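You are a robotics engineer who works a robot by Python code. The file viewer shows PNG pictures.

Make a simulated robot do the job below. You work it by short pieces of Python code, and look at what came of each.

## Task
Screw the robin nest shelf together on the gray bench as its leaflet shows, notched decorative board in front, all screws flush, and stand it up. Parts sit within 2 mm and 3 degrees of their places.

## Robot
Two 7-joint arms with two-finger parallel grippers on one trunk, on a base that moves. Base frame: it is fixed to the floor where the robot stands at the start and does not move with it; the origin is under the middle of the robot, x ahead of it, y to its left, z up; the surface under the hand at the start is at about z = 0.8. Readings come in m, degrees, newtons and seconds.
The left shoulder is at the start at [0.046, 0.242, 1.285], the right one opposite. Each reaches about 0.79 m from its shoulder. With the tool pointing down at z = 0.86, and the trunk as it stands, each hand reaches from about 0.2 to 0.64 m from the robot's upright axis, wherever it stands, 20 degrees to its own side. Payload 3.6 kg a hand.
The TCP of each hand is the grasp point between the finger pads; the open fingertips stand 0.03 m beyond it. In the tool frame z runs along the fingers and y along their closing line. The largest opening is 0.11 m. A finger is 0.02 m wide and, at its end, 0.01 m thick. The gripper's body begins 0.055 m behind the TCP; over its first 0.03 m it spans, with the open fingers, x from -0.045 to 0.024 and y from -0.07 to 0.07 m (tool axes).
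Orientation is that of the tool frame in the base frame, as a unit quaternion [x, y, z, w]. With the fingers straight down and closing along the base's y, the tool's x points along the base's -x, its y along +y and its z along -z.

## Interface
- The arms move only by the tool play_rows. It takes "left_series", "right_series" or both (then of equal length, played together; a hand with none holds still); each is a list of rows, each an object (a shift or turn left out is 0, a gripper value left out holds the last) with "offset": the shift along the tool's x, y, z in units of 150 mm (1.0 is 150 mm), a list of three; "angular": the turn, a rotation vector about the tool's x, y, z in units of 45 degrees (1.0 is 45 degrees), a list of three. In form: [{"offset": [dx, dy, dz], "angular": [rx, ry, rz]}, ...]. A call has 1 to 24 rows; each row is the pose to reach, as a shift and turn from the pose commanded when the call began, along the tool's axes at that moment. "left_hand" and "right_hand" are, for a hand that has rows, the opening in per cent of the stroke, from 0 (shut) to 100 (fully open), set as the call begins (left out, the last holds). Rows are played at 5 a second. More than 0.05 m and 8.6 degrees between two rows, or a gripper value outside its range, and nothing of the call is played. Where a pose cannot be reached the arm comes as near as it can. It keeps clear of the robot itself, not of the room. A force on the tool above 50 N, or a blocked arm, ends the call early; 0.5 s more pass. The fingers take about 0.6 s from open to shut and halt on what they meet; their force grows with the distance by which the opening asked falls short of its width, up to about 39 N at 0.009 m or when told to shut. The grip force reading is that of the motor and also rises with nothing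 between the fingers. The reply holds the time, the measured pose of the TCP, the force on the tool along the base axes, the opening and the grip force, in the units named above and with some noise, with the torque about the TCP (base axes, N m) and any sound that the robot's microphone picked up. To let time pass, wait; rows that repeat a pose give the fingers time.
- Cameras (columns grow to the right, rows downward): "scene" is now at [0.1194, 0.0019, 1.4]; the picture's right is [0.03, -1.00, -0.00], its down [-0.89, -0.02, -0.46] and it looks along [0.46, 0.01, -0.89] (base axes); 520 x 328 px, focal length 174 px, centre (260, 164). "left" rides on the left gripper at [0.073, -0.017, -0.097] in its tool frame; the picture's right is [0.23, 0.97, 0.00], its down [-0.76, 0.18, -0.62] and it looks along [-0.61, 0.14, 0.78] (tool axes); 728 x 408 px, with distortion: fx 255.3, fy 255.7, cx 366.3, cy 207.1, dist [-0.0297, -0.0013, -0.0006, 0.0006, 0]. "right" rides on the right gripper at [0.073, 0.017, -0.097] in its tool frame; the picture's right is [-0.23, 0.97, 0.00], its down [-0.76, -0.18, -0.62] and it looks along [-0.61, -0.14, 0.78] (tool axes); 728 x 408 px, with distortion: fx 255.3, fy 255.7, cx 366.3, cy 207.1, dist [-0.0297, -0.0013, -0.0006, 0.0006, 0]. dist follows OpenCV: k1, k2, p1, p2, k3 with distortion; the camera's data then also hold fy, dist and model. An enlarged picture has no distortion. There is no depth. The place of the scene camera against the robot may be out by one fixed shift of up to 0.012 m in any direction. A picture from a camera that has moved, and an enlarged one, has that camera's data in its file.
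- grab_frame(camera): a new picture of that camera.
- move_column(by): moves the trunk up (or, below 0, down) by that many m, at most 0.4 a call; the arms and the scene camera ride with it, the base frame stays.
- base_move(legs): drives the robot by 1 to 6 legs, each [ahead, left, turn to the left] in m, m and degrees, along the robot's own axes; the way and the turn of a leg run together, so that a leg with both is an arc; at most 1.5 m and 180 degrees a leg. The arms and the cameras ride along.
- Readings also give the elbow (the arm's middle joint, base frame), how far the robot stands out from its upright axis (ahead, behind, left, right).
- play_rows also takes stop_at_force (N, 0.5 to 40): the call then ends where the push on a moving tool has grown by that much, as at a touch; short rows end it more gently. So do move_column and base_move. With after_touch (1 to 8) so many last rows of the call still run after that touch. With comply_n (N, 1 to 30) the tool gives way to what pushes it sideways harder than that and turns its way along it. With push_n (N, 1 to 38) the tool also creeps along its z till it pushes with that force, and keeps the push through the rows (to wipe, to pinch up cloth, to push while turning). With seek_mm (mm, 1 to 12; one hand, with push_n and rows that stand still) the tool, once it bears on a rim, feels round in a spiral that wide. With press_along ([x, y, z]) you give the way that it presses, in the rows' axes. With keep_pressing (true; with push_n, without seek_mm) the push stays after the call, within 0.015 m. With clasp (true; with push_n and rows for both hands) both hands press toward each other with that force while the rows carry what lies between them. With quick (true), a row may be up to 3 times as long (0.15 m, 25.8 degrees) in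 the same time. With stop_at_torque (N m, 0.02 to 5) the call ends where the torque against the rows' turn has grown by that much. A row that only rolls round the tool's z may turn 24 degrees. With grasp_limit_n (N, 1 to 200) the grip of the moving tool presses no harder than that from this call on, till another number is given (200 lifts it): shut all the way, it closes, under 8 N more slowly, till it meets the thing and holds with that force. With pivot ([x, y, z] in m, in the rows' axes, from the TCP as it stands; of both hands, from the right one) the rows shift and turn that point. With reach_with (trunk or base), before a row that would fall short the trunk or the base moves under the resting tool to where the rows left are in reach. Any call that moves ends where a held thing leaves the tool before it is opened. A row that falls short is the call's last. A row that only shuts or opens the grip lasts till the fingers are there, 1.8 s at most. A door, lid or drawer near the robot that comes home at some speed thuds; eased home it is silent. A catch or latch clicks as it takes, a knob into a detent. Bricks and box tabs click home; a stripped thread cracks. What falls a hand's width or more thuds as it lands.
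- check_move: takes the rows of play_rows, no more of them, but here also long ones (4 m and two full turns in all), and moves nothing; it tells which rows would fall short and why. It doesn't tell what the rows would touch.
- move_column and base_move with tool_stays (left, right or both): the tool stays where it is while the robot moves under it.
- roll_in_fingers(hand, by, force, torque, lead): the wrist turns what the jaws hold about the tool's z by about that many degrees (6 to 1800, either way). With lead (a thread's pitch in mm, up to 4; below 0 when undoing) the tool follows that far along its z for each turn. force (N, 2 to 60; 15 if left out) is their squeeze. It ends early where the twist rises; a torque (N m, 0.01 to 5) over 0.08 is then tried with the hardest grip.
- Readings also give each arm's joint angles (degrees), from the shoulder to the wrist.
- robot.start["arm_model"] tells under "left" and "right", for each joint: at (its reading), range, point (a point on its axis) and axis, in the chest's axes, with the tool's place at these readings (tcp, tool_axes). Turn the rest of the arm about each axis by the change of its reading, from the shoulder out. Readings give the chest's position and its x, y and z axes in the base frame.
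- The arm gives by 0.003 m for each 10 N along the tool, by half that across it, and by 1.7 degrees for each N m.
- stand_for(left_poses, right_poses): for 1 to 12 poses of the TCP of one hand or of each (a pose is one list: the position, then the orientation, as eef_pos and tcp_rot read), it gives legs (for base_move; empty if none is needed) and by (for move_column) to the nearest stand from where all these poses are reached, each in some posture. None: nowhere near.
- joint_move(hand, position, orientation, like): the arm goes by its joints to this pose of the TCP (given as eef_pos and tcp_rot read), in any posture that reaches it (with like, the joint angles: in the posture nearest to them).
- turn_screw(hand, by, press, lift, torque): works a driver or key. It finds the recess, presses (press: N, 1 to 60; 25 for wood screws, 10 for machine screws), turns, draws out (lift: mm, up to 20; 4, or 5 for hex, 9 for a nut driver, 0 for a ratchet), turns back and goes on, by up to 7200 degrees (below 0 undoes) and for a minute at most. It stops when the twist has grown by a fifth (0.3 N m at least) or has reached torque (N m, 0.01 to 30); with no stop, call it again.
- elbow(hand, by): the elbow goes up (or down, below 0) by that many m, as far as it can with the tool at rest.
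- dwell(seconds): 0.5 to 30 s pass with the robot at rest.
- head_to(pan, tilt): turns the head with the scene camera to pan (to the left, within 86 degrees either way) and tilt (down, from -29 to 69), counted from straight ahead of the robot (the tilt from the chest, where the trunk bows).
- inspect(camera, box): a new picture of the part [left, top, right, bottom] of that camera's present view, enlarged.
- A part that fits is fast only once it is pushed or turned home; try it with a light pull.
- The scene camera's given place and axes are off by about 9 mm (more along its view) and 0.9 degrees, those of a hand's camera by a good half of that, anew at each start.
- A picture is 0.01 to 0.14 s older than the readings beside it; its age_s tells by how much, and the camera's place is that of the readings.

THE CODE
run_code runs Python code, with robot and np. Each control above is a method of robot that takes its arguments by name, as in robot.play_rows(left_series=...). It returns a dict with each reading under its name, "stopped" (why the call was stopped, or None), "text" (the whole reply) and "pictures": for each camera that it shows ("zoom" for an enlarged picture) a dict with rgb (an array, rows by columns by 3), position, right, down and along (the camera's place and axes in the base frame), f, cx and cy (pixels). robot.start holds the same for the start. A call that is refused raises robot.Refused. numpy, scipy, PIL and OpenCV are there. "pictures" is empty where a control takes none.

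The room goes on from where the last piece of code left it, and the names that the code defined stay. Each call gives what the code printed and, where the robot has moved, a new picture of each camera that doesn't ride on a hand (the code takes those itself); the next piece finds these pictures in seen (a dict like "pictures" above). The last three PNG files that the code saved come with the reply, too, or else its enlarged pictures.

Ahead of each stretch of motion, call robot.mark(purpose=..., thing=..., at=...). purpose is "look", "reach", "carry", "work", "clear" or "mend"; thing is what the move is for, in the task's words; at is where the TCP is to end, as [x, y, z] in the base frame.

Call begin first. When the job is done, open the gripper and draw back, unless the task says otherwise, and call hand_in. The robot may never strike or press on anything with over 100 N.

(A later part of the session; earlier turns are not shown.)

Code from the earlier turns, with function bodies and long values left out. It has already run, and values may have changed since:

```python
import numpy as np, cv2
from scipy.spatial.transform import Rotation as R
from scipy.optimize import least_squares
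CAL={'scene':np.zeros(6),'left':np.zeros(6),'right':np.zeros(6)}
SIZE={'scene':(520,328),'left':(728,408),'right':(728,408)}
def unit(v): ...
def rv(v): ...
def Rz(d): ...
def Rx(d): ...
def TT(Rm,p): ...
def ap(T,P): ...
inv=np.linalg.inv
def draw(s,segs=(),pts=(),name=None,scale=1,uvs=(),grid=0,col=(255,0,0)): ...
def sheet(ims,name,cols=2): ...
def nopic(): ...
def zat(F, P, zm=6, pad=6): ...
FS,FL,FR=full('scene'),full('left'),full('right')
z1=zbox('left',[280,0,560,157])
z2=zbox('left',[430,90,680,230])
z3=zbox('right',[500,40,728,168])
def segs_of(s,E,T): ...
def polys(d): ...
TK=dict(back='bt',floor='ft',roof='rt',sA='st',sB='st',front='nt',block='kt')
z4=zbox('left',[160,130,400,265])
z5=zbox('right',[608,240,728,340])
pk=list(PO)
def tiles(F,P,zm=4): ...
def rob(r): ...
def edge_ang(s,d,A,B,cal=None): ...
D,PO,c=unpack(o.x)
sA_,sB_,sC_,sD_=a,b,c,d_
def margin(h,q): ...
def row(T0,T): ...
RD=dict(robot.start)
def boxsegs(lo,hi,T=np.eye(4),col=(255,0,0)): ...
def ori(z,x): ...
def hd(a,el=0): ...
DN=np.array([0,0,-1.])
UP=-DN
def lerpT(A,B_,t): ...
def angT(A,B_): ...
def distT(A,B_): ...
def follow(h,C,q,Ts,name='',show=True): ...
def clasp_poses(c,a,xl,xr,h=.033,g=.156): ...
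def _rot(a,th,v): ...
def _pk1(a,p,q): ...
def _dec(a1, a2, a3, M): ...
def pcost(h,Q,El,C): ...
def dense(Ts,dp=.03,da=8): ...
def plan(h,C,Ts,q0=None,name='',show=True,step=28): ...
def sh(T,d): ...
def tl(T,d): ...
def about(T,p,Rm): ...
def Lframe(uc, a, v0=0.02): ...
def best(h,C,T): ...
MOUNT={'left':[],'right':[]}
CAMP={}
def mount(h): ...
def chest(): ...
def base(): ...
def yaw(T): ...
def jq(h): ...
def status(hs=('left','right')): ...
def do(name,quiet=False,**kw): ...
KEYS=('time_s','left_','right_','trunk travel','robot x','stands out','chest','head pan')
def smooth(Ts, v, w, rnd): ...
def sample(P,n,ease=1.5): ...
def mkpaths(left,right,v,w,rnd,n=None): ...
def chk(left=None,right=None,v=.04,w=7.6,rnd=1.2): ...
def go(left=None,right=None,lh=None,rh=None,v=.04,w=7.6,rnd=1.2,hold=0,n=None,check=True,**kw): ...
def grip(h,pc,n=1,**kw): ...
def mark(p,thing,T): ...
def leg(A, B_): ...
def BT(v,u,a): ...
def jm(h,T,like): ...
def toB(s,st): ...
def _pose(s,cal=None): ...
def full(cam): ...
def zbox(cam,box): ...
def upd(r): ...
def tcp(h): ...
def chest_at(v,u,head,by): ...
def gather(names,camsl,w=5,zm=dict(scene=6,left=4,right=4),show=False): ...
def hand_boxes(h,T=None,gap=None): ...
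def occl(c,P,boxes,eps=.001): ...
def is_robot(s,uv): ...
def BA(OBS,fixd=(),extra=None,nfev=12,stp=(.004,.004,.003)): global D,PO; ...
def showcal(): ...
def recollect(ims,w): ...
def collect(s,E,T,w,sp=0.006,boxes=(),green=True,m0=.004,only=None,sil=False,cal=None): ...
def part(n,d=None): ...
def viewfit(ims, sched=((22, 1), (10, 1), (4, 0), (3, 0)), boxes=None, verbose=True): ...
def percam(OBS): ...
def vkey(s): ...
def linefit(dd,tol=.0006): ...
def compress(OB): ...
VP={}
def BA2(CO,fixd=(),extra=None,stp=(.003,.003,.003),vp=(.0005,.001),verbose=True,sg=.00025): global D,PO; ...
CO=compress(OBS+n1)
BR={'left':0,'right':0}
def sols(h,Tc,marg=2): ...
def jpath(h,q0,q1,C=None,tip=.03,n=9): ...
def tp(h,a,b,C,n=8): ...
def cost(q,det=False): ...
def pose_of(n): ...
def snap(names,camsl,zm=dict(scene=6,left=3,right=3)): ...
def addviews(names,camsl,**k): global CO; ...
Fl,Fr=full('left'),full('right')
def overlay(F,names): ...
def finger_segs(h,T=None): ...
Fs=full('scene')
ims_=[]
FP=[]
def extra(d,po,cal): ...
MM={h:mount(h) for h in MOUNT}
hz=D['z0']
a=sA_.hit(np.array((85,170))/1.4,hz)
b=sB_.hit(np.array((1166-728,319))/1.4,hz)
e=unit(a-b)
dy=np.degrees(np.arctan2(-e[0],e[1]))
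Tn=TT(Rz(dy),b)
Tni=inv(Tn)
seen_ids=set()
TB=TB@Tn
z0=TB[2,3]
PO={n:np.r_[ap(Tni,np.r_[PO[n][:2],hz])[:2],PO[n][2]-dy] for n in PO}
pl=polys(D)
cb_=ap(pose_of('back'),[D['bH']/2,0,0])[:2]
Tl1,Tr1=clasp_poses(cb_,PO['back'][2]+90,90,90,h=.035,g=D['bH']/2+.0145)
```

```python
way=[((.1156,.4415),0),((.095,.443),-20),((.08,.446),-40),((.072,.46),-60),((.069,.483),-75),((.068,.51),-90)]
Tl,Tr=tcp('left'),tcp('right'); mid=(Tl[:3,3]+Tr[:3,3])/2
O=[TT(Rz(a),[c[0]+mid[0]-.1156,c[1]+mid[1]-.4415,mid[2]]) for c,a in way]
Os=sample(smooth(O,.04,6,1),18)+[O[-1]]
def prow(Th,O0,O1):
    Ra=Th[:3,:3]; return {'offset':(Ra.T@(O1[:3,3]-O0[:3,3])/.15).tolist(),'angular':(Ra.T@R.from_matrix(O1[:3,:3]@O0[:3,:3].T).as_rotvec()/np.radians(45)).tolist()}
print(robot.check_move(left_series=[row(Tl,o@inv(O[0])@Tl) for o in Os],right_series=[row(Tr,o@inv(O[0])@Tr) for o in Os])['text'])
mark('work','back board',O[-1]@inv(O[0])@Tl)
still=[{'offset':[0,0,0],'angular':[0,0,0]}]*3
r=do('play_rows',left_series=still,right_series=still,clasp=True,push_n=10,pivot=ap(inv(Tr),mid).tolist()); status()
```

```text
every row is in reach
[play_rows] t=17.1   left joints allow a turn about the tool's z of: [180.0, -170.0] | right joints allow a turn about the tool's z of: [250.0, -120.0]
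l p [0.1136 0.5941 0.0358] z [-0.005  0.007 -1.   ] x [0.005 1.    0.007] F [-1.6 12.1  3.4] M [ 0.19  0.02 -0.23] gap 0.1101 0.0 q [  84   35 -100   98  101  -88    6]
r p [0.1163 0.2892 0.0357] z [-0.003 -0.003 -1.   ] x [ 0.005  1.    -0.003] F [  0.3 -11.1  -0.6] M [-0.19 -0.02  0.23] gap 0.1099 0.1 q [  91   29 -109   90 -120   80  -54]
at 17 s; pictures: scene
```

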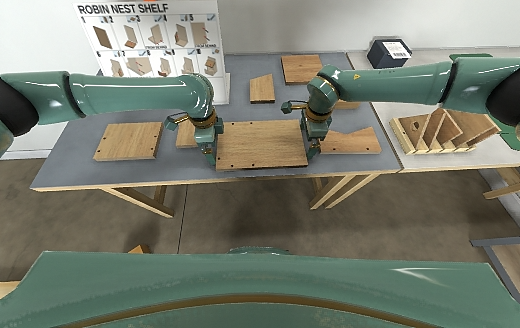

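```python
Tl,Tr=tcp('left'),tcp('right'); mid=(Tl[:3,3]+Tr[:3,3])/2
r=do('play_rows',quiet=True,left_series=[prow(Tl,O[0],o) for o in Os],right_series=[prow(Tr,O[0],o) for o in Os],clasp=True,push_n=10,pivot=ap(inv(Tr),mid).tolist()); status()
sheet([full('left').rgb,full('right').rgb],'z2.png')
```

```text
l p [0.214  0.5152 0.0372] z [ 0.02   0.002 -1.   ] x [ 1.    -0.003  0.02 ] F [13.7  2.2 -2.1] M [ 0.04 -0.22 -0.14] gap 0.1101 0.0 q [ 80  12 -87  60 102 -95 -98]
r p [-0.0904  0.5138  0.0362] z [-0.017  0.008 -1.   ] x [ 1.    -0.001 -0.017] F [-12.5  -0.7  -2.1] M [-0.01  0.23 -0.16] gap 0.11 0.1 q [  70    2  -98  109 -155  111   68]
at 21 s; pictures: scene, z2.png
```

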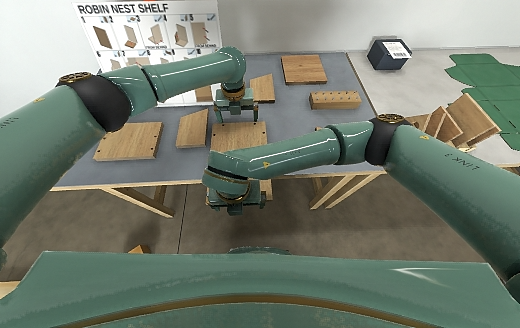

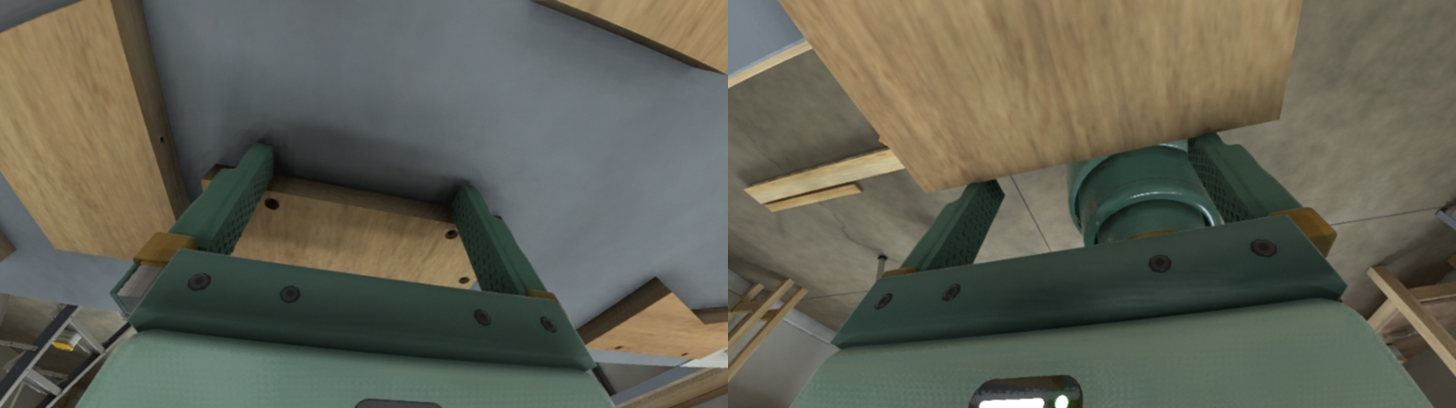

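```python
Tl,Tr=tcp('left'),tcp('right'); C=chest(); BR['left']=BR['right']=0
PO['back#1']=np.array([.204,.5145,180.])
LP={}
for xg in (90,-90):
    G=TT(ori(hd(0),hd(xg)),[-.042,.5145,.009]); G0=tl(G,[0,0,-.085])
    up=sh(Tl,[.008,0,.07])
    for my in (.5,.58):
        m1=TT(ori(hd(0,-65),hd(xg*.5)),[.06,my,.13]); m2=TT(ori(hd(0,-25),hd(xg*.9)),[-.1,(my+.5145)/2,.08])
        path=[sh(Tl,[.008,0,.004]),up,m1,m2,G0]; LP[xg,my]=path
        p=plan('left',C,[Tl]+path+[G],q0=jq('left'),name=f'{xg} {my}'); print(chk(left=path+[G],right=[sh(Tr,[-.008,0,.004]),sh(Tr,[-.008,-.05,.09]),TT(Tr[:3,:3],[.06,.22,.15])])[:300])
```

```text
90 0.5       l [ 79  12 -86  60 102 -95 -98] -> [  22   21  -96  101  -35 -121   52] cost 25 marg 6 elb [0.02 0.73 0.28] [-0.2   0.79  0.09] wr(ch) [ 0.14  0.05 -0.36]
left hand would fall short: row 13, 14, 15, 16, 17, 18, 19, 20, 21, 22, 23, 24 (row 13: the arm would meet the robot's body; short by 0.004 m and 1.0 degrees; another posture of the arm reaches the last pose; with reach_with the robot looks for a place from which the rows are in reach)
90 0.58 l no solution at 13 / 26 [0.014 0.571 0.116] L=0.251
left hand would fall short: row 13, 14, 15, 16, 17, 18, 19, 20, 21, 22, 23, 24 (row 13: joint 4 at its end (1 is at the shoulder); short by 0.007 m and 2.0 degrees; another posture of the arm reaches the last pose; with reach_with the robot looks for a place from which the rows are in reach)
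-90 0.5      l [ 79  12 -86  60 102 -95 -98] -> [  22   21  -96  101  -35 -121 -128] cost 10038 marg 5 elb [0.02 0.73 0.28] [-0.2   0.79  0.09] wr(ch) [ 0.14  0.05 -0.36]
left hand would fall short: row 11, 13, 14, 15, 16, 17, 18, 19, 20, 21, 22, 23, 24 (row 11: the arm would meet the other arm; short by 0.006 m and 2.0 degrees; another posture of the arm reaches the last pose; with reach_with the robot looks for a place from which the rows are in reach)
-90 0.58 l no solution at 14 / 26 [-0.009  0.566  0.109] L=0.251
left hand would fall short: row 14, 15, 16, 17, 18, 19, 20, 21, 22, 23, 24 (row 14: the arm would meet the robot's body; short by 0.019 m and 6.0 degrees; another posture of the arm reaches the last pose; with reach_with the robot looks for a place from which the rows are in reach)
at 21 s; pictures: scene
```

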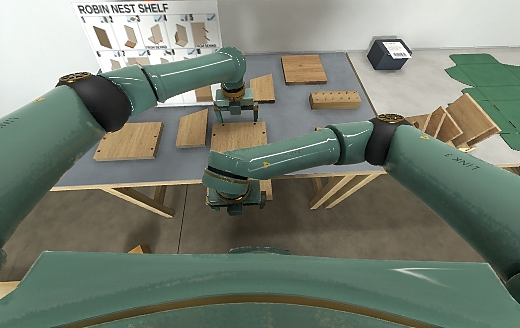

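```python
for Sg in [(-.53,.33,-5),(-.5,.28,0)]:
  Cg=chest_at(*Sg,-.1); dB=BT(*Sg)@inv(base())
  for xg in (90,-90):
    G=TT(ori(hd(0),hd(xg)),[-.042,.5145,.009]); G0=tl(G,[0,0,-.085])
    up=TT(ori(hd(0,-80),hd(xg*.25)),[.21,.6,.11]); st=dB@up
    m2=TT(ori(hd(0,-30),hd(xg*.85)),[-.09,.51,.085])
    print(Sg,xg,st[:3,3]); p=plan('left',Cg,[st,m2,G0,G],name='  grip')
    if p is not None:
        H=TT(ori(hd(-10,10),hd(xg-10)),ap(BT(*Sg),[.37,.34,z0+.1])); plan('left',Cg,[G,sh(G,[0,0,.06]),H],q0=p[-1],name='  hold')
        for by in (-.1,0):
            C5=chest_at(-.27,.47,0,by); H5=sh(BT(-.27,.47,0)@inv(BT(*Sg))@H,[0,0,by+.1])
            P3=TT(ori(hd(-90),hd(-90+xg)),[.145,.55,.183]); U=[about(P3,[0,.318,0],Rx(a)) for a in (20,40)]; Up=TT(Rz(-48)@Rx(90)@P3[:3,:3],[.09,.42,.25])
            plan('left',C5,[H5,sh(P3,[0,.02,.03]),P3],name=f'  step3 {by}'); plan('left',C5,[P3]+U+[sh(lerpT(U[-1],Up,.5),[0,0,.05]),Up],name='  up')
```

```text
(-0.53, 0.33, -5) 90 [0.0475 0.4531 0.11  ]
  grip       l [  73   30  -67   87   95 -111  -66] -> [ 37  43 -89  99 -35 -93  57] cost 12 marg 9 elb [-0.17  0.67  0.27] [-0.31  0.75  0.17] wr(ch) [ 0.28  0.21 -0.34]
  hold       l [ 37  43 -89  99 -35 -93  57] -> [ 34  74 -96 118 -56 -97  77] cost 2 marg 25 elb [-0.31  0.75  0.17] [-0.37  0.85  0.28] wr(ch) [ 0.18  0.36 -0.3 ]
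  step3 -0.1 l [-26   0  23 118 -57  33 -35] -> [ 21  29 -20 107 -87  76  -2] cost 4 marg 20 elb [-0.35  0.72  0.11] [-0.11  0.85  0.12] wr(ch) [ 0.39  0.27 -0.15]
  up         l [ 24  35 -28 107 -77  68  -3] -> [ 103    4  -84  104 -123  117   13] cost 8 marg 26 elb [-0.1   0.88  0.14] [0.11 0.71 0.41] wr(ch) [ 0.3  -0.05  0.1 ]
  step3 0    l [-26   2  21 116 -58  29 -34] -> [ 18  24 -25  85 -86  82 -25] cost 4 marg 25 elb [-0.36  0.73  0.2 ] [-0.13  0.83  0.21] wr(ch) [ 0.41  0.27 -0.28]
  up         l [  14    9   -6   85  132 -103 -143] -> [  81    5  -86   99  117 -117  -95] cost 6 marg 28 elb [-0.14  0.76  0.19] [0.08 0.71 0.42] wr(ch) [ 0.34 -0.05 -0.02]
(-0.53, 0.33, -5) -90 [0.0475 0.4531 0.11  ]
  grip       l [  79   32  -78   87   98 -103 -113] -> [  54   40 -112   99  -18 -109 -108] cost 7 marg 9 elb [-0.16  0.68  0.3 ] [-0.25  0.73  0.2 ] wr(ch) [ 0.28  0.21 -0.34]
  hold       l [  54   40 -112   99  -18 -109 -108] -> [  51   73 -116  118  -50 -105  -99] cost 2 marg 25 elb [-0.25  0.73  0.2 ] [-0.35  0.85  0.29] wr(ch) [ 0.18  0.36 -0.3 ]
  step3 -0.1 l [-25  -2  24 118 136 -35 -15] -> [ 18  20 -12 107 132 -88  48] cost 6 marg 20 elb [-0.35  0.71  0.11] [-0.12  0.81  0.1 ] wr(ch) [ 0.39  0.27 -0.15]
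  up         l [ 22  31 -23 107 137 -73  38] -> [ 103    4  -84  104  135 -117   91] cost 9 marg 26 elb [-0.11  0.86  0.13] [0.11 0.71 0.41] wr(ch) [ 0.3  -0.05  0.1 ]
  step3 0    l [-25   0  23 116 133 -32 -15] -> [  14   11   -8   85  133 -100   35] cost 5 marg 23 elb [-0.35  0.72  0.2 ] [-0.14  0.77  0.19] wr(ch) [ 0.41  0.27 -0.28]
  up         l [  14   11   -8   85  133 -100   35] -> [  81    5  -86   99  117 -117   85] cost 6 marg 28 elb [-0.14  0.77  0.19] [0.08 0.71 0.42] wr(ch) [ 0.34 -0.05 -0.02]
(-0.5, 0.28, 0) 90 [0.0646 0.453  0.11  ]
  grip       l [  77   31  -74   87   97 -106  -67] -> [  44   47 -101  101  -34  -95   64] cost 14 marg 6 elb [-0.17  0.66  0.29] [-0.3   0.73  0.19] wr(ch) [ 0.27  0.23 -0.34]
  hold       l [  44   47 -101  101  -34  -95   64] -> [  47   75 -111  117  -59  -97   82] cost 2 marg 26 elb [-0.3   0.73  0.19] [-0.37  0.82  0.3 ] wr(ch) [ 0.18  0.37 -0.3 ]
  step3 -0.1 l [-25   2  24 117 -61  38 -32] -> [ 21  29 -20 107 -87  76  -2] cost 4 marg 22 elb [-0.35  0.74  0.11] [-0.11  0.85  0.12] wr(ch) [ 0.39  0.27 -0.15]
  up         l [ 24  35 -28 107 -77  68  -3] -> [ 103    4  -84  104 -123  117   13] cost 8 marg 26 elb [-0.1   0.88  0.14] [0.11 0.71 0.41] wr(ch) [ 0.3  -0.05  0.1 ]
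  step3 0    l [-25   4  22 115 -62  35 -30] -> [ 18  22 -22  85 -89  85 -24] cost 3 marg 27 elb [-0.35  0.75  0.2 ] [-0.13  0.82  0.21] wr(ch) [ 0.41  0.27 -0.28]
  up         l [  14    9   -6   85  132 -103 -143] -> [  81    5  -86   99  117 -117  -95] cost 6 marg 28 elb [-0.14  0.76  0.19] [0.08 0.71 0.42] wr(ch) [ 0.34 -0.05 -0.02]
(-0.5, 0.28, 0) -90 [0.0646 0.453  0.11  ]
  grip       l [  79   32  -78   87   98 -103 -113] -> [  53   45 -113  101  -26 -103 -109] cost 9 marg 6 elb [-0.16  0.66  0.3 ] [-0.27  0.72  0.21] wr(ch) [ 0.27  0.23 -0.34]
  hold       l [  53   45 -113  101  -26 -103 -109] -> [  47   75 -111  117  -59  -97  -98] cost 2 marg 26 elb [-0.27  0.72  0.21] [-0.37  0.82  0.3 ] wr(ch) [ 0.18  0.37 -0.3 ]
  step3 -0.1 l [-24   0  26 117 135 -41  -9] -> [ 18  20 -12 107 132 -88  48] cost 5 marg 22 elb [-0.35  0.72  0.11] [-0.12  0.81  0.1 ] wr(ch) [ 0.39  0.27 -0.15]
  up         l [ 22  31 -23 107 137 -73  38] -> [ 103    4  -84  104  135 -117   91] cost 9 marg 26 elb [-0.11  0.86  0.13] [0.11 0.71 0.41] wr(ch) [ 0.3  -0.05  0.1 ]
  step3 0    l [-23   0  26 115 130 -40  -5] -> [  14   11   -8   85  133 -100   35] cost 4 marg 23 elb [-0.35  0.72  0.2 ] [-0.14  0.77  0.19] wr(ch) [ 0.41  0.27 -0.28]
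  up         l [  14   11   -8   85  133 -100   35] -> [  81    5  -86   99  117 -117   85] cost 6 marg 28 elb [-0.14  0.77  0.19] [0.08 0.71 0.42] wr(ch) [ 0.34 -0.05 -0.02]
at 21 s; pictures: none, as the robot has not moved
```

```python
KEYS=KEYS+('left joints allow','right joints allow')
Tl,Tr=tcp('left'),tcp('right')
up=TT(ori(hd(0,-80),hd(22)),[.2,.6,.11]); Rw=TT(ori(DN,hd(0)),[.06,.24,.15])
mark('clear','back board',up)
go(left=[sh(Tl,[.009,0,.002]),sh(Tl,[.012,0,.05]),up],right=[sh(Tr,[-.009,0,.002]),sh(Tr,[-.012,-.01,.06]),Rw],rnd=.6); status()
G=TT(ori(hd(0),hd(90)),[-.042,.5145,.009]); G0=tl(G,[0,0,-.085]); m2=TT(ori(hd(0,-30),hd(77)),[-.09,.51,.085])
mark('reach','back board',G)
do('base_move',legs=[leg(base(),BT(-.53,.33,-5))]); status(); print(base()[:3,3],yaw(base()))
print(chk(left=[m2,G0,G]))
```

```text
l p [0.1957 0.5993 0.1093] z [ 0.163  0.005 -0.987] x [0.912 0.38  0.152] F [ 1.3 -0.6  0.3] M [-0.    0.02 -0.02] gap 0.1101 0.1 q [ 86  34 -88  90 101 -97 -66]
r p [0.0611 0.2398 0.1526] z [ 0.012  0.001 -1.   ] x [ 1.    -0.003  0.012] F [0.6 0.4 0. ] M [0.02 0.   0.  ] gap 0.11 0.0 q [  94   47  -92  113 -128  103   29]
l p [0.0333 0.4521 0.1081] z [ 0.162 -0.001 -0.987] x [0.916 0.373 0.15 ] F [0.3 0.4 0.7] M [ 0.01 -0.01  0.  ] gap 0.1101 0.0 q [ 86  34 -88  90 101 -97 -66]
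r p [-0.1042  0.0926  0.1528] z [ 0.012 -0.001 -1.   ] x [ 1.    -0.005  0.012] F [ 0.3 -0.1 -1.6] M [ 0.05 -0.    0.02] gap 0.11 0.0 q [  94   47  -92  113 -128  103   29]
[-0.5363  0.3292 -0.7979] -5.396153666993789
every row is in reach
at 26 s; pictures: scene
```

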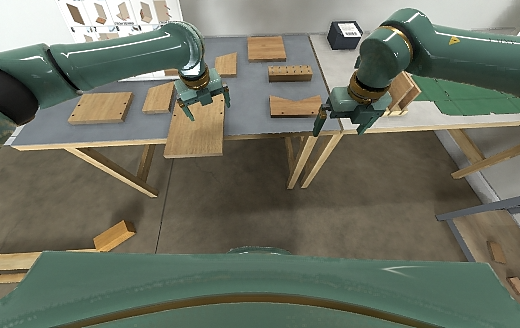

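```python
src13=r'''
def corners(n):
    b=n.split('#')[0]; return np.array([np.r_[q,z] for q in polys(D)[b] for z in (0,D[TK[b]])])
def pbox(n,T,pad=-.0005):
    c=corners(n); return (T,c.min(0)-pad,c.max(0)+pad)
def shots_for(items,camsl,zm=dict(scene=6,left=3,right=3),boxes=None):
    out=[]; bx=hand_boxes('left')+hand_boxes('right')+list(XB()) if boxes is None else boxes
    for c in camsl:
        F=full(c); t,Rm=F.pose()
        P=np.concatenate([np.linspace(ap(T,e[0]),ap(T,e[1]),12) for n,T in items for e in part(n)]); P=P[((P-t)@Rm[:,2])>.04]
        if len(P): uv=F.proj(P); P=P[(uv>0).all(1)&(uv<SIZE[c]).all(1)]
        if len(P): P=P[~occl(t,P,bx)]
        if len(P)>3: out+=tiles(F,P,zm[c])
    return out
def XB(): return []
def dT(x): return TT(rv(x[3:]),x[:3])
def fitobj(items,shots,dof=(0,1,2,3,4,5),sched=((18,1),(8,1),(4,0),(3,0)),boxes=(),verbose=True,pri=(.01,.05),only=None,green=True):
    # items: rigid group [(name,T)]; the motion is about the group's centre, in bench axes
    c=np.mean([ap(T,corners(n)).mean(0) for n,T in items],0); x=np.zeros(6); dof=list(dof); hb=hand_boxes('left')+hand_boxes('right')+list(XB())+list(boxes)
    def mv(x): return TT(np.eye(3),c)@dT(x)@TT(np.eye(3),-c)
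    for w,sil in sched:
        M=mv(x); ob=[]
        for i,(n,T) in enumerate(items):
            E=part(n); bx=hb+[pbox(m,M@U) for j,(m,U) in enumerate(items) if j!=i and m.split('#')[0] not in('front','sA','sB')]
            for s in shots: ob+=[(s,n,k,d_,ap(T,np.array(E[k][:2])),uv) for k,d_,uv in collect(s,E,M@T,w,boxes=bx,sil=sil,green=green,only=None if only is None else only.get(n))]
        if not ob: print('no edges'); return mv(x),[]
        def raw(y):
            z=x.copy(); z[dof]=y; M=mv(z); return np.concatenate([edge_ang(s,d_,*ap(M,AB))*np.linalg.norm(AB.mean(0)-s.t) for s,n,k,d_,AB,uv in ob])
        sg=max(.0002,w*.00012)
        o=least_squares(lambda y:np.r_[rob(raw(y)/sg),y/np.repeat(pri,3)[dof]],x[dof],x_scale=.001); x[dof]=o.x
    r=raw(x[dof]); sd=np.sqrt(np.diag(np.linalg.pinv(o.jac.T@o.jac)))*3
    if verbose: print('fit',[n for n,T in items],len(r),'med mm %.2f'%(np.median(np.abs(r))*1e3),'inl %.2f'%np.mean(np.abs(r)<.0005),'d',(x[:3]*1e3).round(1),np.degrees(x[3:]).round(2),'sd',(sd*1e3).round(1))
    return mv(x),ob
def show(shots,items,name='z1.png',ob=(),maxn=4,scale=1):
    idx=np.unique(np.linspace(0,len(shots)-1,min(maxn,len(shots))).round().astype(int))
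    sheet([draw(shots[i],sum([segs_of(shots[i],part(n),T) for n,T in items],[]),uvs=[q for o in ob if o[0] is shots[i] for q in o[5]],scale=scale) for i in idx],name)
'''
open('vis.py','a').write(src13); exec(src13)
Tb=pose_of('back#1')
for cs in (['scene'],['left']):
    ss=shots_for([('back',Tb)],cs); M,ob=fitobj([('back',Tb)],ss,dof=(0,1,5))
    if cs==['scene']: Tb=M@Tb
print(ap(Tb,[D['bH'],0,0]),yaw(Tb))
e=ap(Tb,[D['bH'],0,0]); a=yaw(Tb)+180
G=TT(ori(hd(a),hd(a+90)),e+hd(a)*.039+[0,0,.009]); G0=tl(G,[0,0,-.085]); print(G[:3,3])
go(left=[m2,sh(G0,[0,0,.012]),G0],lh=50); status(['left'])
F=full('left'); draw(F,segs_of(F,part('back'),Tb),name='z1.png')
```

```text
fit ['back'] 133 med mm 0.04 inl 0.94 d [10.6 -1.8  0. ] [ 0.    0.   -0.18] sd [0.2 0.2 2.1]
fit ['back'] 57 med mm 0.11 inl 0.75 d [0.  0.2 0. ] [0.   0.   0.07] sd [30.   0.2  3.3]
[-0.0702  0.5131  0.    ] 179.82351272995726
[-0.0312  0.513   0.009 ]
l p [-0.1166  0.5104  0.0117] z [ 1.    -0.004  0.001] x [ 0.004  1.    -0.003] F [-0.4  0.  -0.6] M [-0.02  0.02  0.01] gap 0.0548 0.1 q [  31   45  -93  108  -35 -106   60]
at 30 s; pictures: scene, z1.png
```

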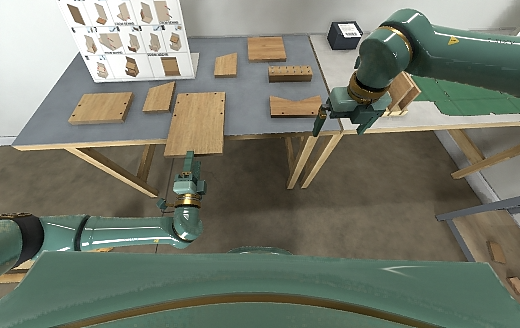

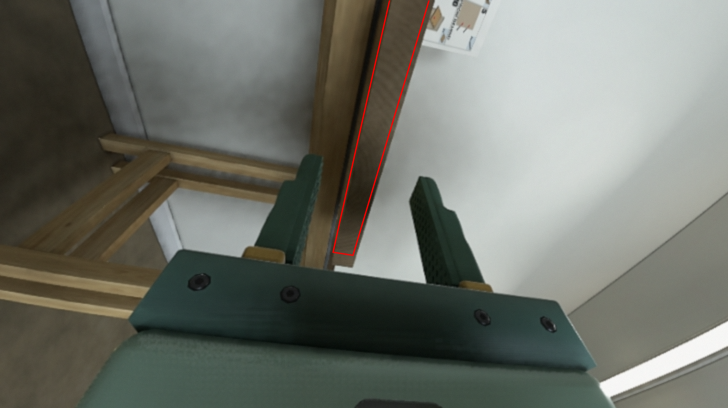

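```python
stat=[(n,pose_of(n)) for n in('floor','roof','sA','sB','front','block')]
for cs in (['scene'],['right']):
    ss=shots_for(stat,cs); M,ob=fitobj(stat,ss,dof=(0,1,5))
ss=shots_for([('back',Tb)],['scene']); Tb0=pose_of('back#1')
ims_=[draw(ss[0],segs_of(ss[0],part('back'),Tb)+[(a,b,(0,255,0)) for a,b in segs_of(ss[0],part('back'),Tb0)],scale=1.4)]
s=zbox('left',[250,120,480,290]); ims_.append(draw(s,segs_of(s,part('back'),Tb)+[(a,b,(0,255,0)) for a,b in segs_of(s,part('back'),Tb0)]+[([0,0,0],[0,1,0],(0,255,255)),([0,0,-.03],[0,1,-.03],(0,255,255))]))
sheet(ims_,'z1.png'); print(len(ss))
```

```text
fit ['floor', 'roof', 'sA', 'sB', 'front', 'block'] 894 med mm 0.16 inl 0.85 d [-0.4 -0.4  0. ] [ 0.    0.   -0.01] sd [0.1 0.1 0.3]
no edges
2
at 30 s; pictures: z1.png
```

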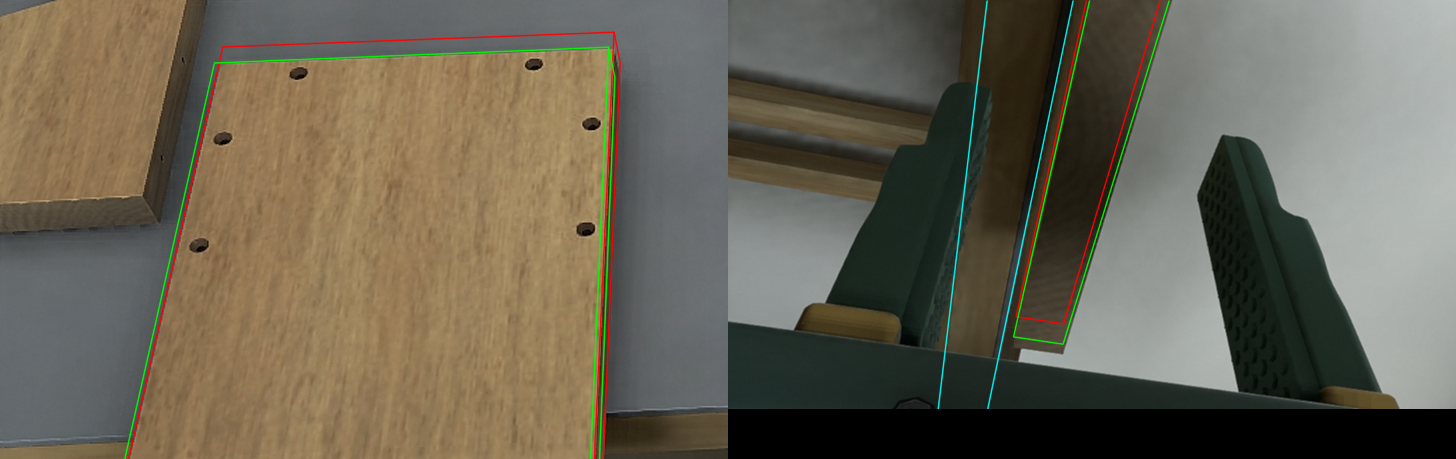

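```python
ss=shots_for([('back',Tb0)],['scene']); M,ob=fitobj([('back',Tb0)],ss,dof=(0,1,5),sched=((6,0),(3,0))); Tb=M@Tb0
sl=shots_for([('back',Tb)],['left']); M2,ob2=fitobj([('back',Tb)],sl,dof=(0,1,2),sched=((8,0),(4,0)),green=False)
e=ap(Tb,[D['bH'],0,0]); a=yaw(Tb)+180; print(e,a)
G=TT(ori(hd(a),hd(a+90)),e+hd(a)*.041+[0,0,.0088]); print(G[:3,3])
go(left=[tl(G,[0,0,-.05]),G],v=.025); status(['left'])
r=grip('left',0,n=2); status(['left'])
```

```text
fit ['back'] 151 med mm 0.06 inl 0.98 d [-0.7 -2.4  0. ] [ 0.    0.   -0.22] sd [0.2 0.1 1.7]
fit ['back'] 27 med mm 0.06 inl 1.00 d [-0.1  0.   0.5] [0. 0. 0.] sd [29.4 30.   6. ]
[-0.0814  0.5126  0.    ] 359.78165930876685
[-0.0404  0.5125  0.0088]
l p [-0.0413  0.5129  0.009 ] z [ 1.    -0.002  0.002] x [0.002 1.    0.007] F [-0.3 -0.5  0.4] M [-0.01 -0.02  0.01] gap 0.0548 0.0 q [ 40  42 -93  99 -32 -96  59]
l p [-0.0417  0.5139  0.0088] z [ 1.    -0.002  0.009] x [0.002 1.    0.003] F [0.5 0.5 8.7] M [-0.11 -0.11  0.06] gap 0.0173 38.6 q [ 40  43 -92  99 -33 -96  59]
at 32 s; pictures: scene, 277_zoom.png, 279_zoom.png, 280_zoom.png
```

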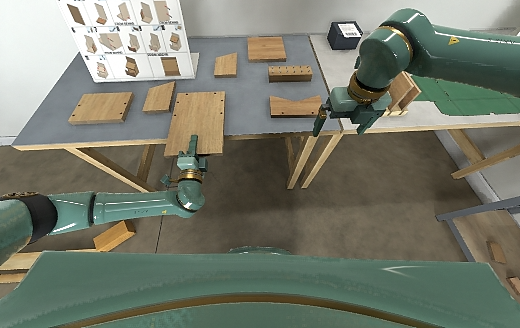

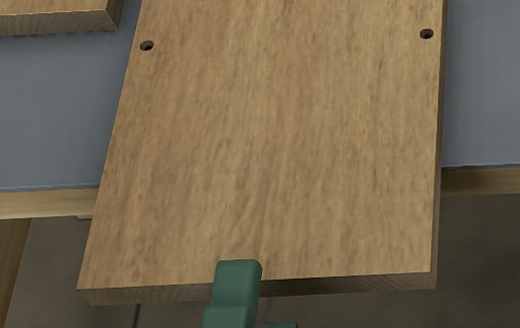

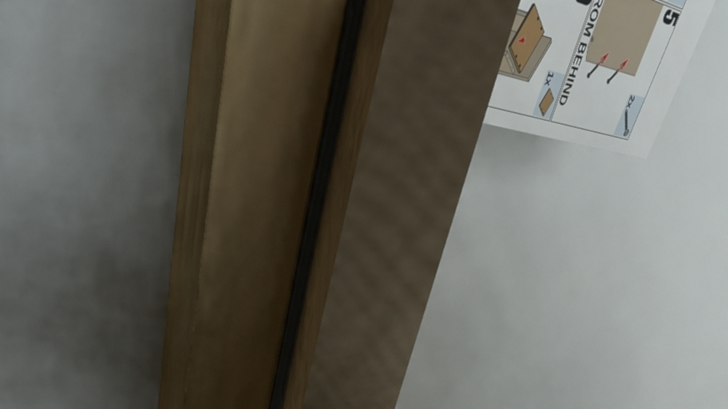

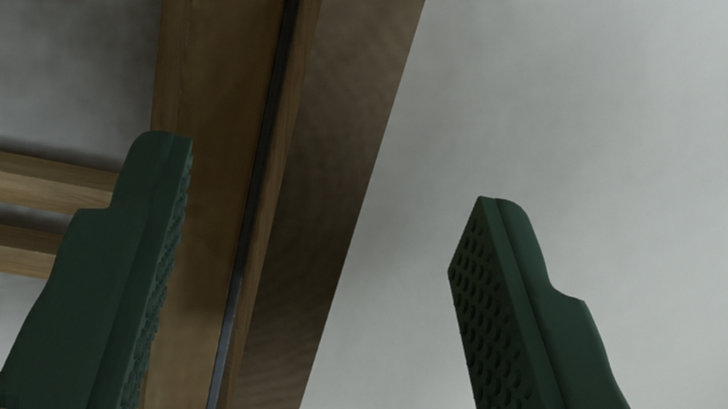

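```python
Gb=inv(tcp('left'))@Tb
H=base()@TT(ori(hd(0),hd(90)),[.34,.36,z0+.1])
mark('carry','back board',H)
go(left=[sh(tcp('left'),[0,0,.06]),H],v=.03); status(['left'])
T=tcp('left')@Gb; ss=shots_for([('back',T)],['scene','left']); M,ob=fitobj([('back',T)],ss,sched=((8,0),(4,0),(3,0))); Gb2=inv(tcp('left'))@M@T
print(Gb.round(4),Gb2.round(4)); show(ss,[('back',M@T)],ob=ob)
```

```text
l p [-0.1619  0.6564  0.1001] z [ 0.996 -0.093 -0.012] x [0.093 0.996 0.001] F [ 0.2  1.1 -3.1] M [0.04 0.3  0.  ] gap 0.0173 38.6 q [  34   82 -100  128  -49  -96   72]
fit ['back'] 300 med mm 0.03 inl 0.99 d [ 0.1 -0.1 -1.1] [-0.05 -0.2   0.07] sd [0.7 0.7 0.9 2.4 2.6 1.9]
[[ 0.0016 -1.      0.0025 -0.0018]
 [ 0.0093  0.0026  1.     -0.011 ]
 [-1.     -0.0016  0.0093  0.245 ]
 [ 0.      0.      0.      1.    ]] [[ 0.0004 -1.      0.003  -0.0018]
 [ 0.0058  0.003   1.     -0.0116]
 [-1.     -0.0004  0.0058  0.2451]
 [ 0.      0.      0.      1.    ]]
at 35 s; pictures: scene, z1.png
```

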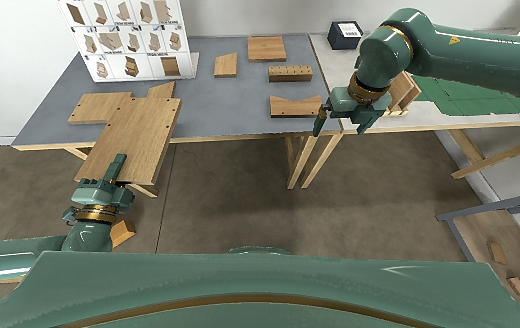

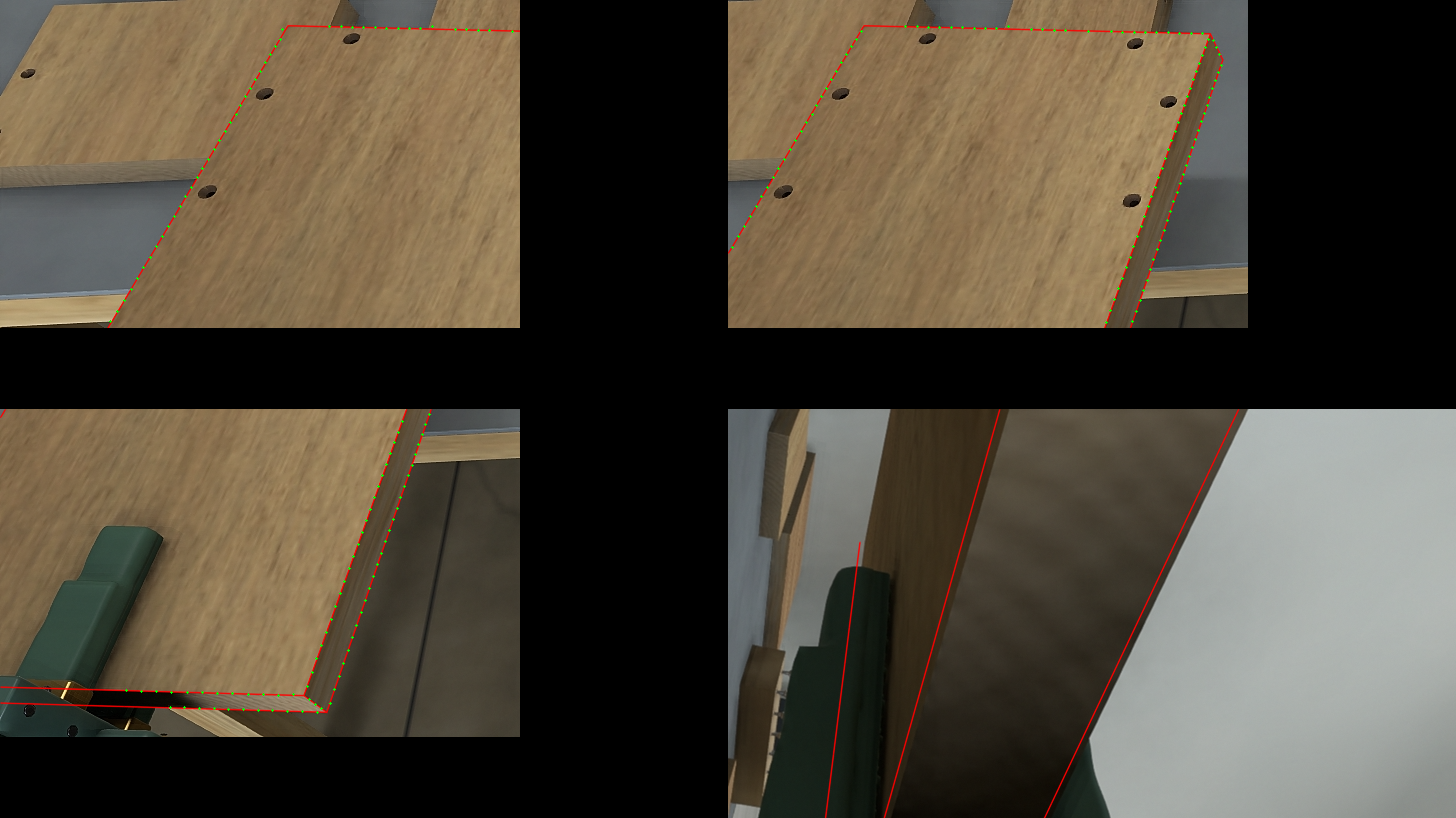

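```python
Gb=Gb2
TsB=pose_of('sB'); aB=yaw(TsB)
Bp=TsB@TT(ori(DN,hd(0)),[.085,D['sD']/2,.0325]); GB=inv(Bp)@TsB
def side_standing(p,a):
    # side board standing on its bottom end: p middle of the footprint, a the way its front edge faces
    f=hd(a); Rm=np.c_[UP,f,np.cross(UP,f)]; return TT(Rm,np.array(p)-f*D['sD']/2-Rm[:,2]*D['st']/2)
for S2 in [(-.24,.5,10),(-.22,.46,10)]:
  C2=chest_at(*S2,-.1); dB=BT(*S2)@inv(base()); st=dB@tcp('right'); print(S2,st[:3,3],yaw(st))
  for a in (180,165):
    Bs=side_standing([.35,.5,0],a)@inv(GB); Bm=sh(lerpT(Bp,Bs,.5),[-.02,0,.06])
    p=plan('right',C2,[st,sh(Bp,[0,0,.05]),Bp,sh(Bp,[0,0,.04]),Bm,sh(Bs,[0,0,.015]),Bs],q0=jq('right'),name=f'B {a}')
    if p is None: continue
    for xf in (0,180):
        Fp=TT(ori(hd(0,-70),hd(xf)),[.485,.231,.047]); R1=tl(Bs,[0,0,-.04])
        plan('right',C2,[Bs,R1,sh(lerpT(R1,Fp,.5),[-.04,0,.06]),sh(Fp,[0,0,.04]),Fp,sh(Fp,[-.03,.12,0]),sh(Fp,[-.24,.12,0])],q0=p[-1],name=f'  floor {xf}')
```

```text
(-0.24, 0.5, 10) [0.2393 0.3871 0.1519] 15.077786225659441
B 180        r [  93   46  -91  111 -129  104   28] -> [  49   26  -46   51  -60   79 -129] cost 18 marg 32 elb [0.14 0.12 0.36] [0.09 0.2  0.18] wr(ch) [ 0.53 -0.31 -0.23]
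  floor 0    r [  49   26  -46   51  -60   79 -129] -> [  96   48 -120  118 -151   74   74] cost 22 marg 13 elb [0.09 0.2  0.18] [0.13 0.1  0.36] wr(ch) [ 0.36 -0.22 -0.11]
  floor 180  r [  86   -7  144   51   -2 -134   87] -> [  41   45  -53  118   71 -110  101] cost 2975 marg 3 elb [0.16 0.35 0.29] [0.05 0.1  0.2 ] wr(ch) [ 0.36 -0.22 -0.11]
B 165        r [  93   46  -91  111 -129  104   28] -> [  70   40 -103   71 -131  -50   45] cost 11 marg 31 elb [0.14 0.12 0.36] [0.12 0.14 0.26] wr(ch) [ 0.48 -0.3  -0.24]
  floor 0    r [  70   40 -103   71 -131  -50   45] -> [  96   48 -120  118 -151   74   74] cost 15 marg 13 elb [0.12 0.14 0.26] [0.13 0.1  0.36] wr(ch) [ 0.36 -0.22 -0.11]
  floor 180  r [  29   15  -12   71  -90   69 -109] -> [  96   48 -120  118 -151   74 -106] cost 1533 marg 2 elb [0.02 0.22 0.11] [0.13 0.1  0.36] wr(ch) [ 0.36 -0.22 -0.11]
(-0.22, 0.46, 10) [0.2593 0.3471 0.1519] 15.077786225659441
B 180        r [  93   46  -91  111 -129  104   28] -> [  76   29 -114   58 -130  -68   60] cost 13 marg 23 elb [0.16 0.08 0.36] [0.17 0.15 0.27] wr(ch) [ 0.52 -0.27 -0.23]
  floor 0    r [  76   29 -114   58 -130  -68   60] -> [  99   40 -124  120 -152   76   83] cost 22 marg 12 elb [0.17 0.15 0.27] [0.17 0.1  0.37] wr(ch) [ 0.35 -0.18 -0.11]
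  floor 180  r [  40   15  -23   58  -88   82 -120] -> [  99   40 -124  120 -151   76  -97] cost 2050 marg 13 elb [0.08 0.2  0.14] [0.17 0.1  0.37] wr(ch) [ 0.35 -0.18 -0.11]
B 165        r [  93   46  -91  111 -129  104   28] -> [  67   37  -98   76 -132  -42   38] cost 13 marg 21 elb [0.16 0.08 0.36] [0.14 0.11 0.24] wr(ch) [ 0.47 -0.25 -0.24]
  floor 0    r [  67   37  -98   76 -132  -42   38] -> [  99   40 -124  120 -152   76   83] cost 16 marg 12 elb [0.14 0.11 0.24] [0.17 0.1  0.37] wr(ch) [ 0.35 -0.18 -0.11]
  floor 180  r [  27   14  -17   76  -89   61 -105] -> [  99   40 -124  120 -151   76  -97] cost 1311 marg 13 elb [0.02 0.19 0.11] [0.17 0.1  0.37] wr(ch) [ 0.35 -0.18 -0.11]
at 35 s; pictures: none, as the robot has not moved
```

```python
mark('reach','side board',Bp)
do('base_move',legs=[leg(base(),BT(-.245,.5,10))]); status(); print(base()[:3,3],yaw(base()))
Bs=side_standing([.35,.5,0],180)@inv(GB); Bm=sh(lerpT(Bp,Bs,.5),[-.02,0,.06])
print(chk(right=[sh(Bp,[0,0,.05]),Bp,sh(Bp,[0,0,.04]),Bm,sh(Bs,[0,0,.015]),Bs]))
go(right=[sh(Bp,[0,0,.05])]); status(['right'])
ss=shots_for([('sB',TsB)],['right']); M,ob=fitobj([('sB',TsB)],ss,dof=(0,1,5),sched=((10,0),(5,0),(3,0))); show(ss,[('sB',M@TsB)],ob=ob)
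```

```text
l p [0.0276 0.9176 0.102 ] z [ 0.985  0.175 -0.012] x [-0.175  0.985  0.001] F [-0.1 -0.4 -3.3] M [-0.05  0.37  0.  ] gap 0.0173 38.9 q [  34   82 -100  128  -49  -96   72]
r p [0.2328 0.3903 0.1521] z [ 0.011  0.002 -1.   ] x [0.966 0.259 0.011] F [-0.2  0.1 -0.8] M [0.04 0.01 0.01] gap 0.11 0.1 q [  94   47  -93  113 -128  103   29]
[-0.2439  0.5063 -0.7979] 10.003846333006209
every row is in reach
r p [0.3972 0.4205 0.0838] z [-0.002  0.002 -1.   ] x [ 1.    -0.009 -0.002] F [-0.1 -0.3  0.4] M [ 0.01 -0.02  0.01] gap 0.11 0.1 q [  88   23  -92   57 -124   95   16]
fit ['sB'] 51 med mm 0.22 inl 0.78 d [0.  0.2 0. ] [ 0.    0.   -0.18] sd [30.   0.5  5.2]
at 40 s; pictures: scene, z1.png
```

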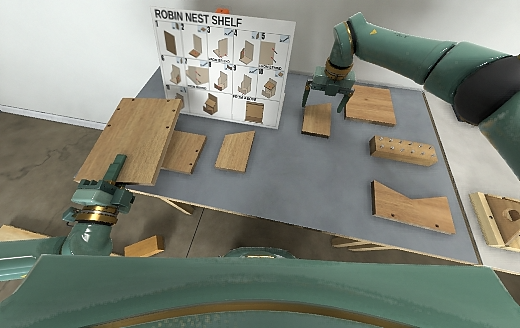

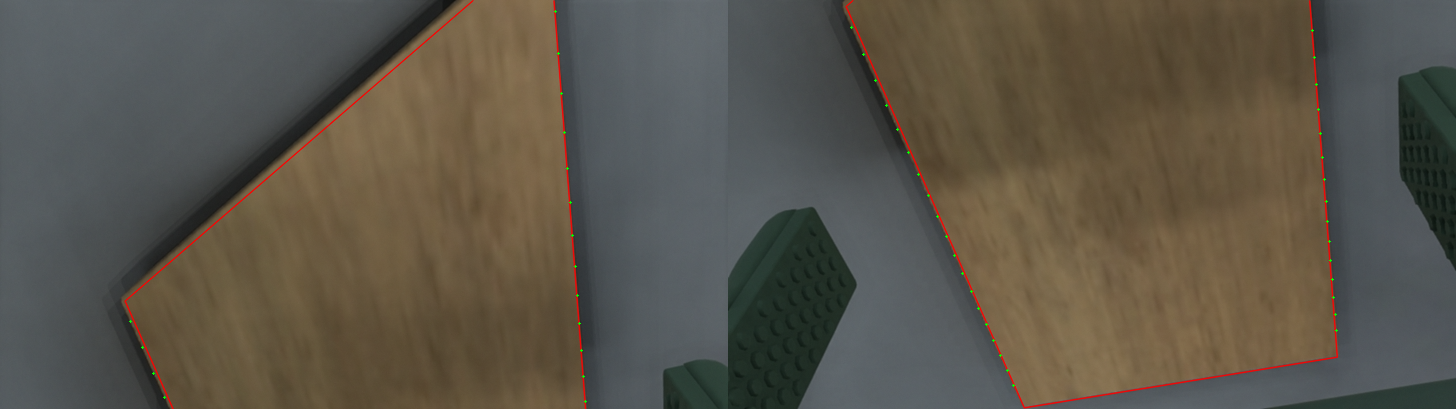

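```python
go(right=[Bp],v=.025); status(['right'])
grip('right',0,n=1); status(['right'])
GB=inv(tcp('right'))@TsB
Bs=side_standing([.35,.5,0],180)@inv(GB); Bm=sh(lerpT(Bp,Bs,.5),[-.02,0,.06])
mark('carry','side board',Bs)
go(right=[sh(Bp,[0,0,.04]),Bm,sh(Bs,[0,0,.012])]); status(['right'])
T=tcp('right')@GB; ss=shots_for([('sB',T)],['scene','right']); M,ob=fitobj([('sB',T)],ss,sched=((10,0),(5,0),(3,0))); show(ss,[('sB',M@T)],ob=ob); print((M@T).round(4))
```

```text
r p [0.3967 0.4205 0.0325] z [-0.002  0.003 -1.   ] x [ 1.    -0.017 -0.002] F [-1.2 -0.1  1.5] M [-0.14  0.04 -0.09] gap 0.11 0.0 q [  82   20  -91   50 -124   90   17]
r p [0.3976 0.4201 0.0337] z [-0.001 -0.006 -1.   ] x [ 1.    -0.019 -0.   ] F [ 1.2 -1.3  1.3] M [-0.01  0.07 -0.03] gap 0.0946 38.6 q [  82   20  -92   51 -124   90   17]
r p [0.3486 0.4753 0.0962] z [0.005 1.    0.003] x [ 0.002 -0.003  1.   ] F [-0.3  0.  -1.3] M [-0.04  0.   -0.03] gap 0.0946 38.9 q [  48   28  -44   56  -60   77 -126]
fit ['sB'] 58 med mm 0.05 inl 0.97 d [ 0.4 -3.3 -2.5] [-0.25  0.06  0.06] sd [0.4 0.4 0.5 5.5 6.9 8.4]
[[-0.0029 -1.      0.0018  0.3963]
 [ 0.001  -0.0018 -1.      0.5058]
 [ 1.     -0.0029  0.001   0.0074]
 [ 0.      0.      0.      1.    ]]
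at 46 s; pictures: scene, z1.png
```

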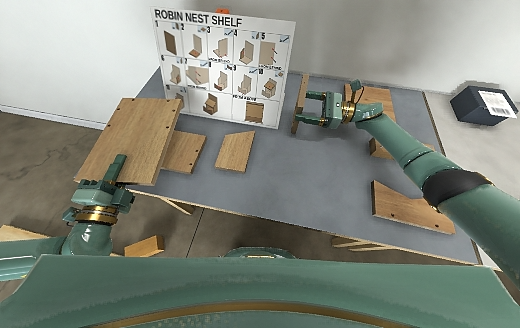

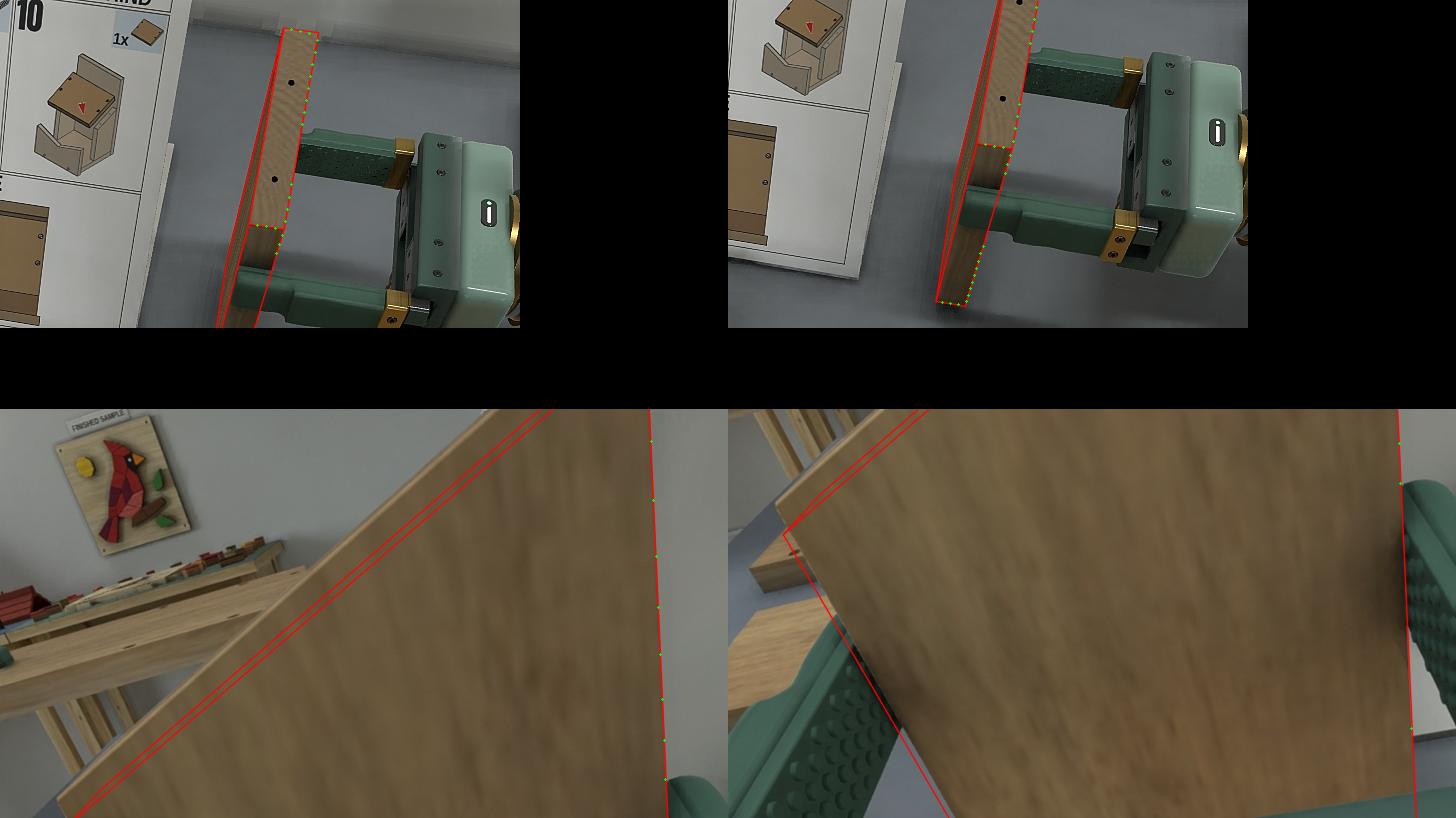

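```python
TsB1=M@T; T0_=tcp('right')
r=go(right=[sh(T0_,[0,0,-.013])],v=.003,stop_at_force=3,check=False); status(['right'])
print('went',tcp('right')[:3,3]-T0_[:3,3])
```

```text
[play_rows] t=48.2 STOP: stopped in row 6 (right hand): the force on the tool changed by as much as was asked; the commanded pose now lies on the row's line, as far along as the tool got stopped in row 6 (right hand): the force on the tool changed by as much as was asked; the commanded pose now lies on the row's line, as far along as the tool got
r p [0.3491 0.4761 0.0877] z [0.006 1.    0.003] x [ 0.002 -0.003  1.   ] F [-0.   0.7  0.1] M [-0.02  0.07 -0.03] gap 0.0946 38.8 q [  48   28  -44   54  -60   78 -128]
went [ 0.0005  0.0008 -0.0085]
at 48 s; pictures: scene
```

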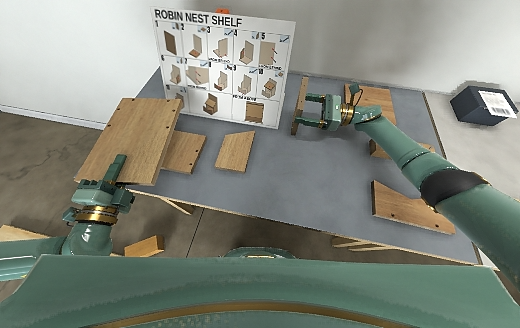

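```python
TsB1=sh(TsB1,tcp('right')[:3,3]-T0_[:3,3]); TsB1[2,3]=0
Tf=pose_of('floor'); cf=ap(Tf,[D['fD']/2,0,D['ft']]); print(cf)
TIP=np.array([-.009,0,.029])
def press_pose(p,lean,xa=0):
    Rm=ori(hd(0,-90+lean),hd(xa)); return TT(Rm,np.array(p)-Rm@TIP)
p0=cf+[-.004,0,0]; Fp=press_pose(p0,22)
drag=[press_pose([.47,.33,cf[2]],22),press_pose([.40,.36,cf[2]],20),press_pose([.2,.36,cf[2]],8),press_pose([.04,.36,cf[2]],-8)]
Bs=tcp('right'); R1=tl(Bs,[0,0,-.04]); app=[R1,sh(lerpT(R1,Fp,.45),[-.02,0,.05]),sh(Fp,[0,0,.04]),sh(Fp,[0,0,.006])]
plan('right',chest(),[Bs]+app+drag,q0=jq('right'),name='drag'); print(chk(right=app+drag))
mark('clear','side board',R1); grip('right',100); status(['right'])
```

```text
[0.5035 0.2305 0.0173]
drag         r [  48   27  -45   53  -59   79 -128] -> [  90   52 -119  138 -137   83   77] cost 19 marg 6 elb [0.09 0.19 0.18] [0.12 0.09 0.34] wr(ch) [ 0.26 -0.2  -0.12]
every row is in reach
r p [0.349  0.4749 0.0875] z [0.005 1.    0.001] x [ 0.003 -0.001  1.   ] F [-0.4  0.1  0.6] M [0.   0.   0.03] gap 0.1095 0.2 q [  48   27  -44   54  -60   78 -127]
at 49 s; pictures: scene
```

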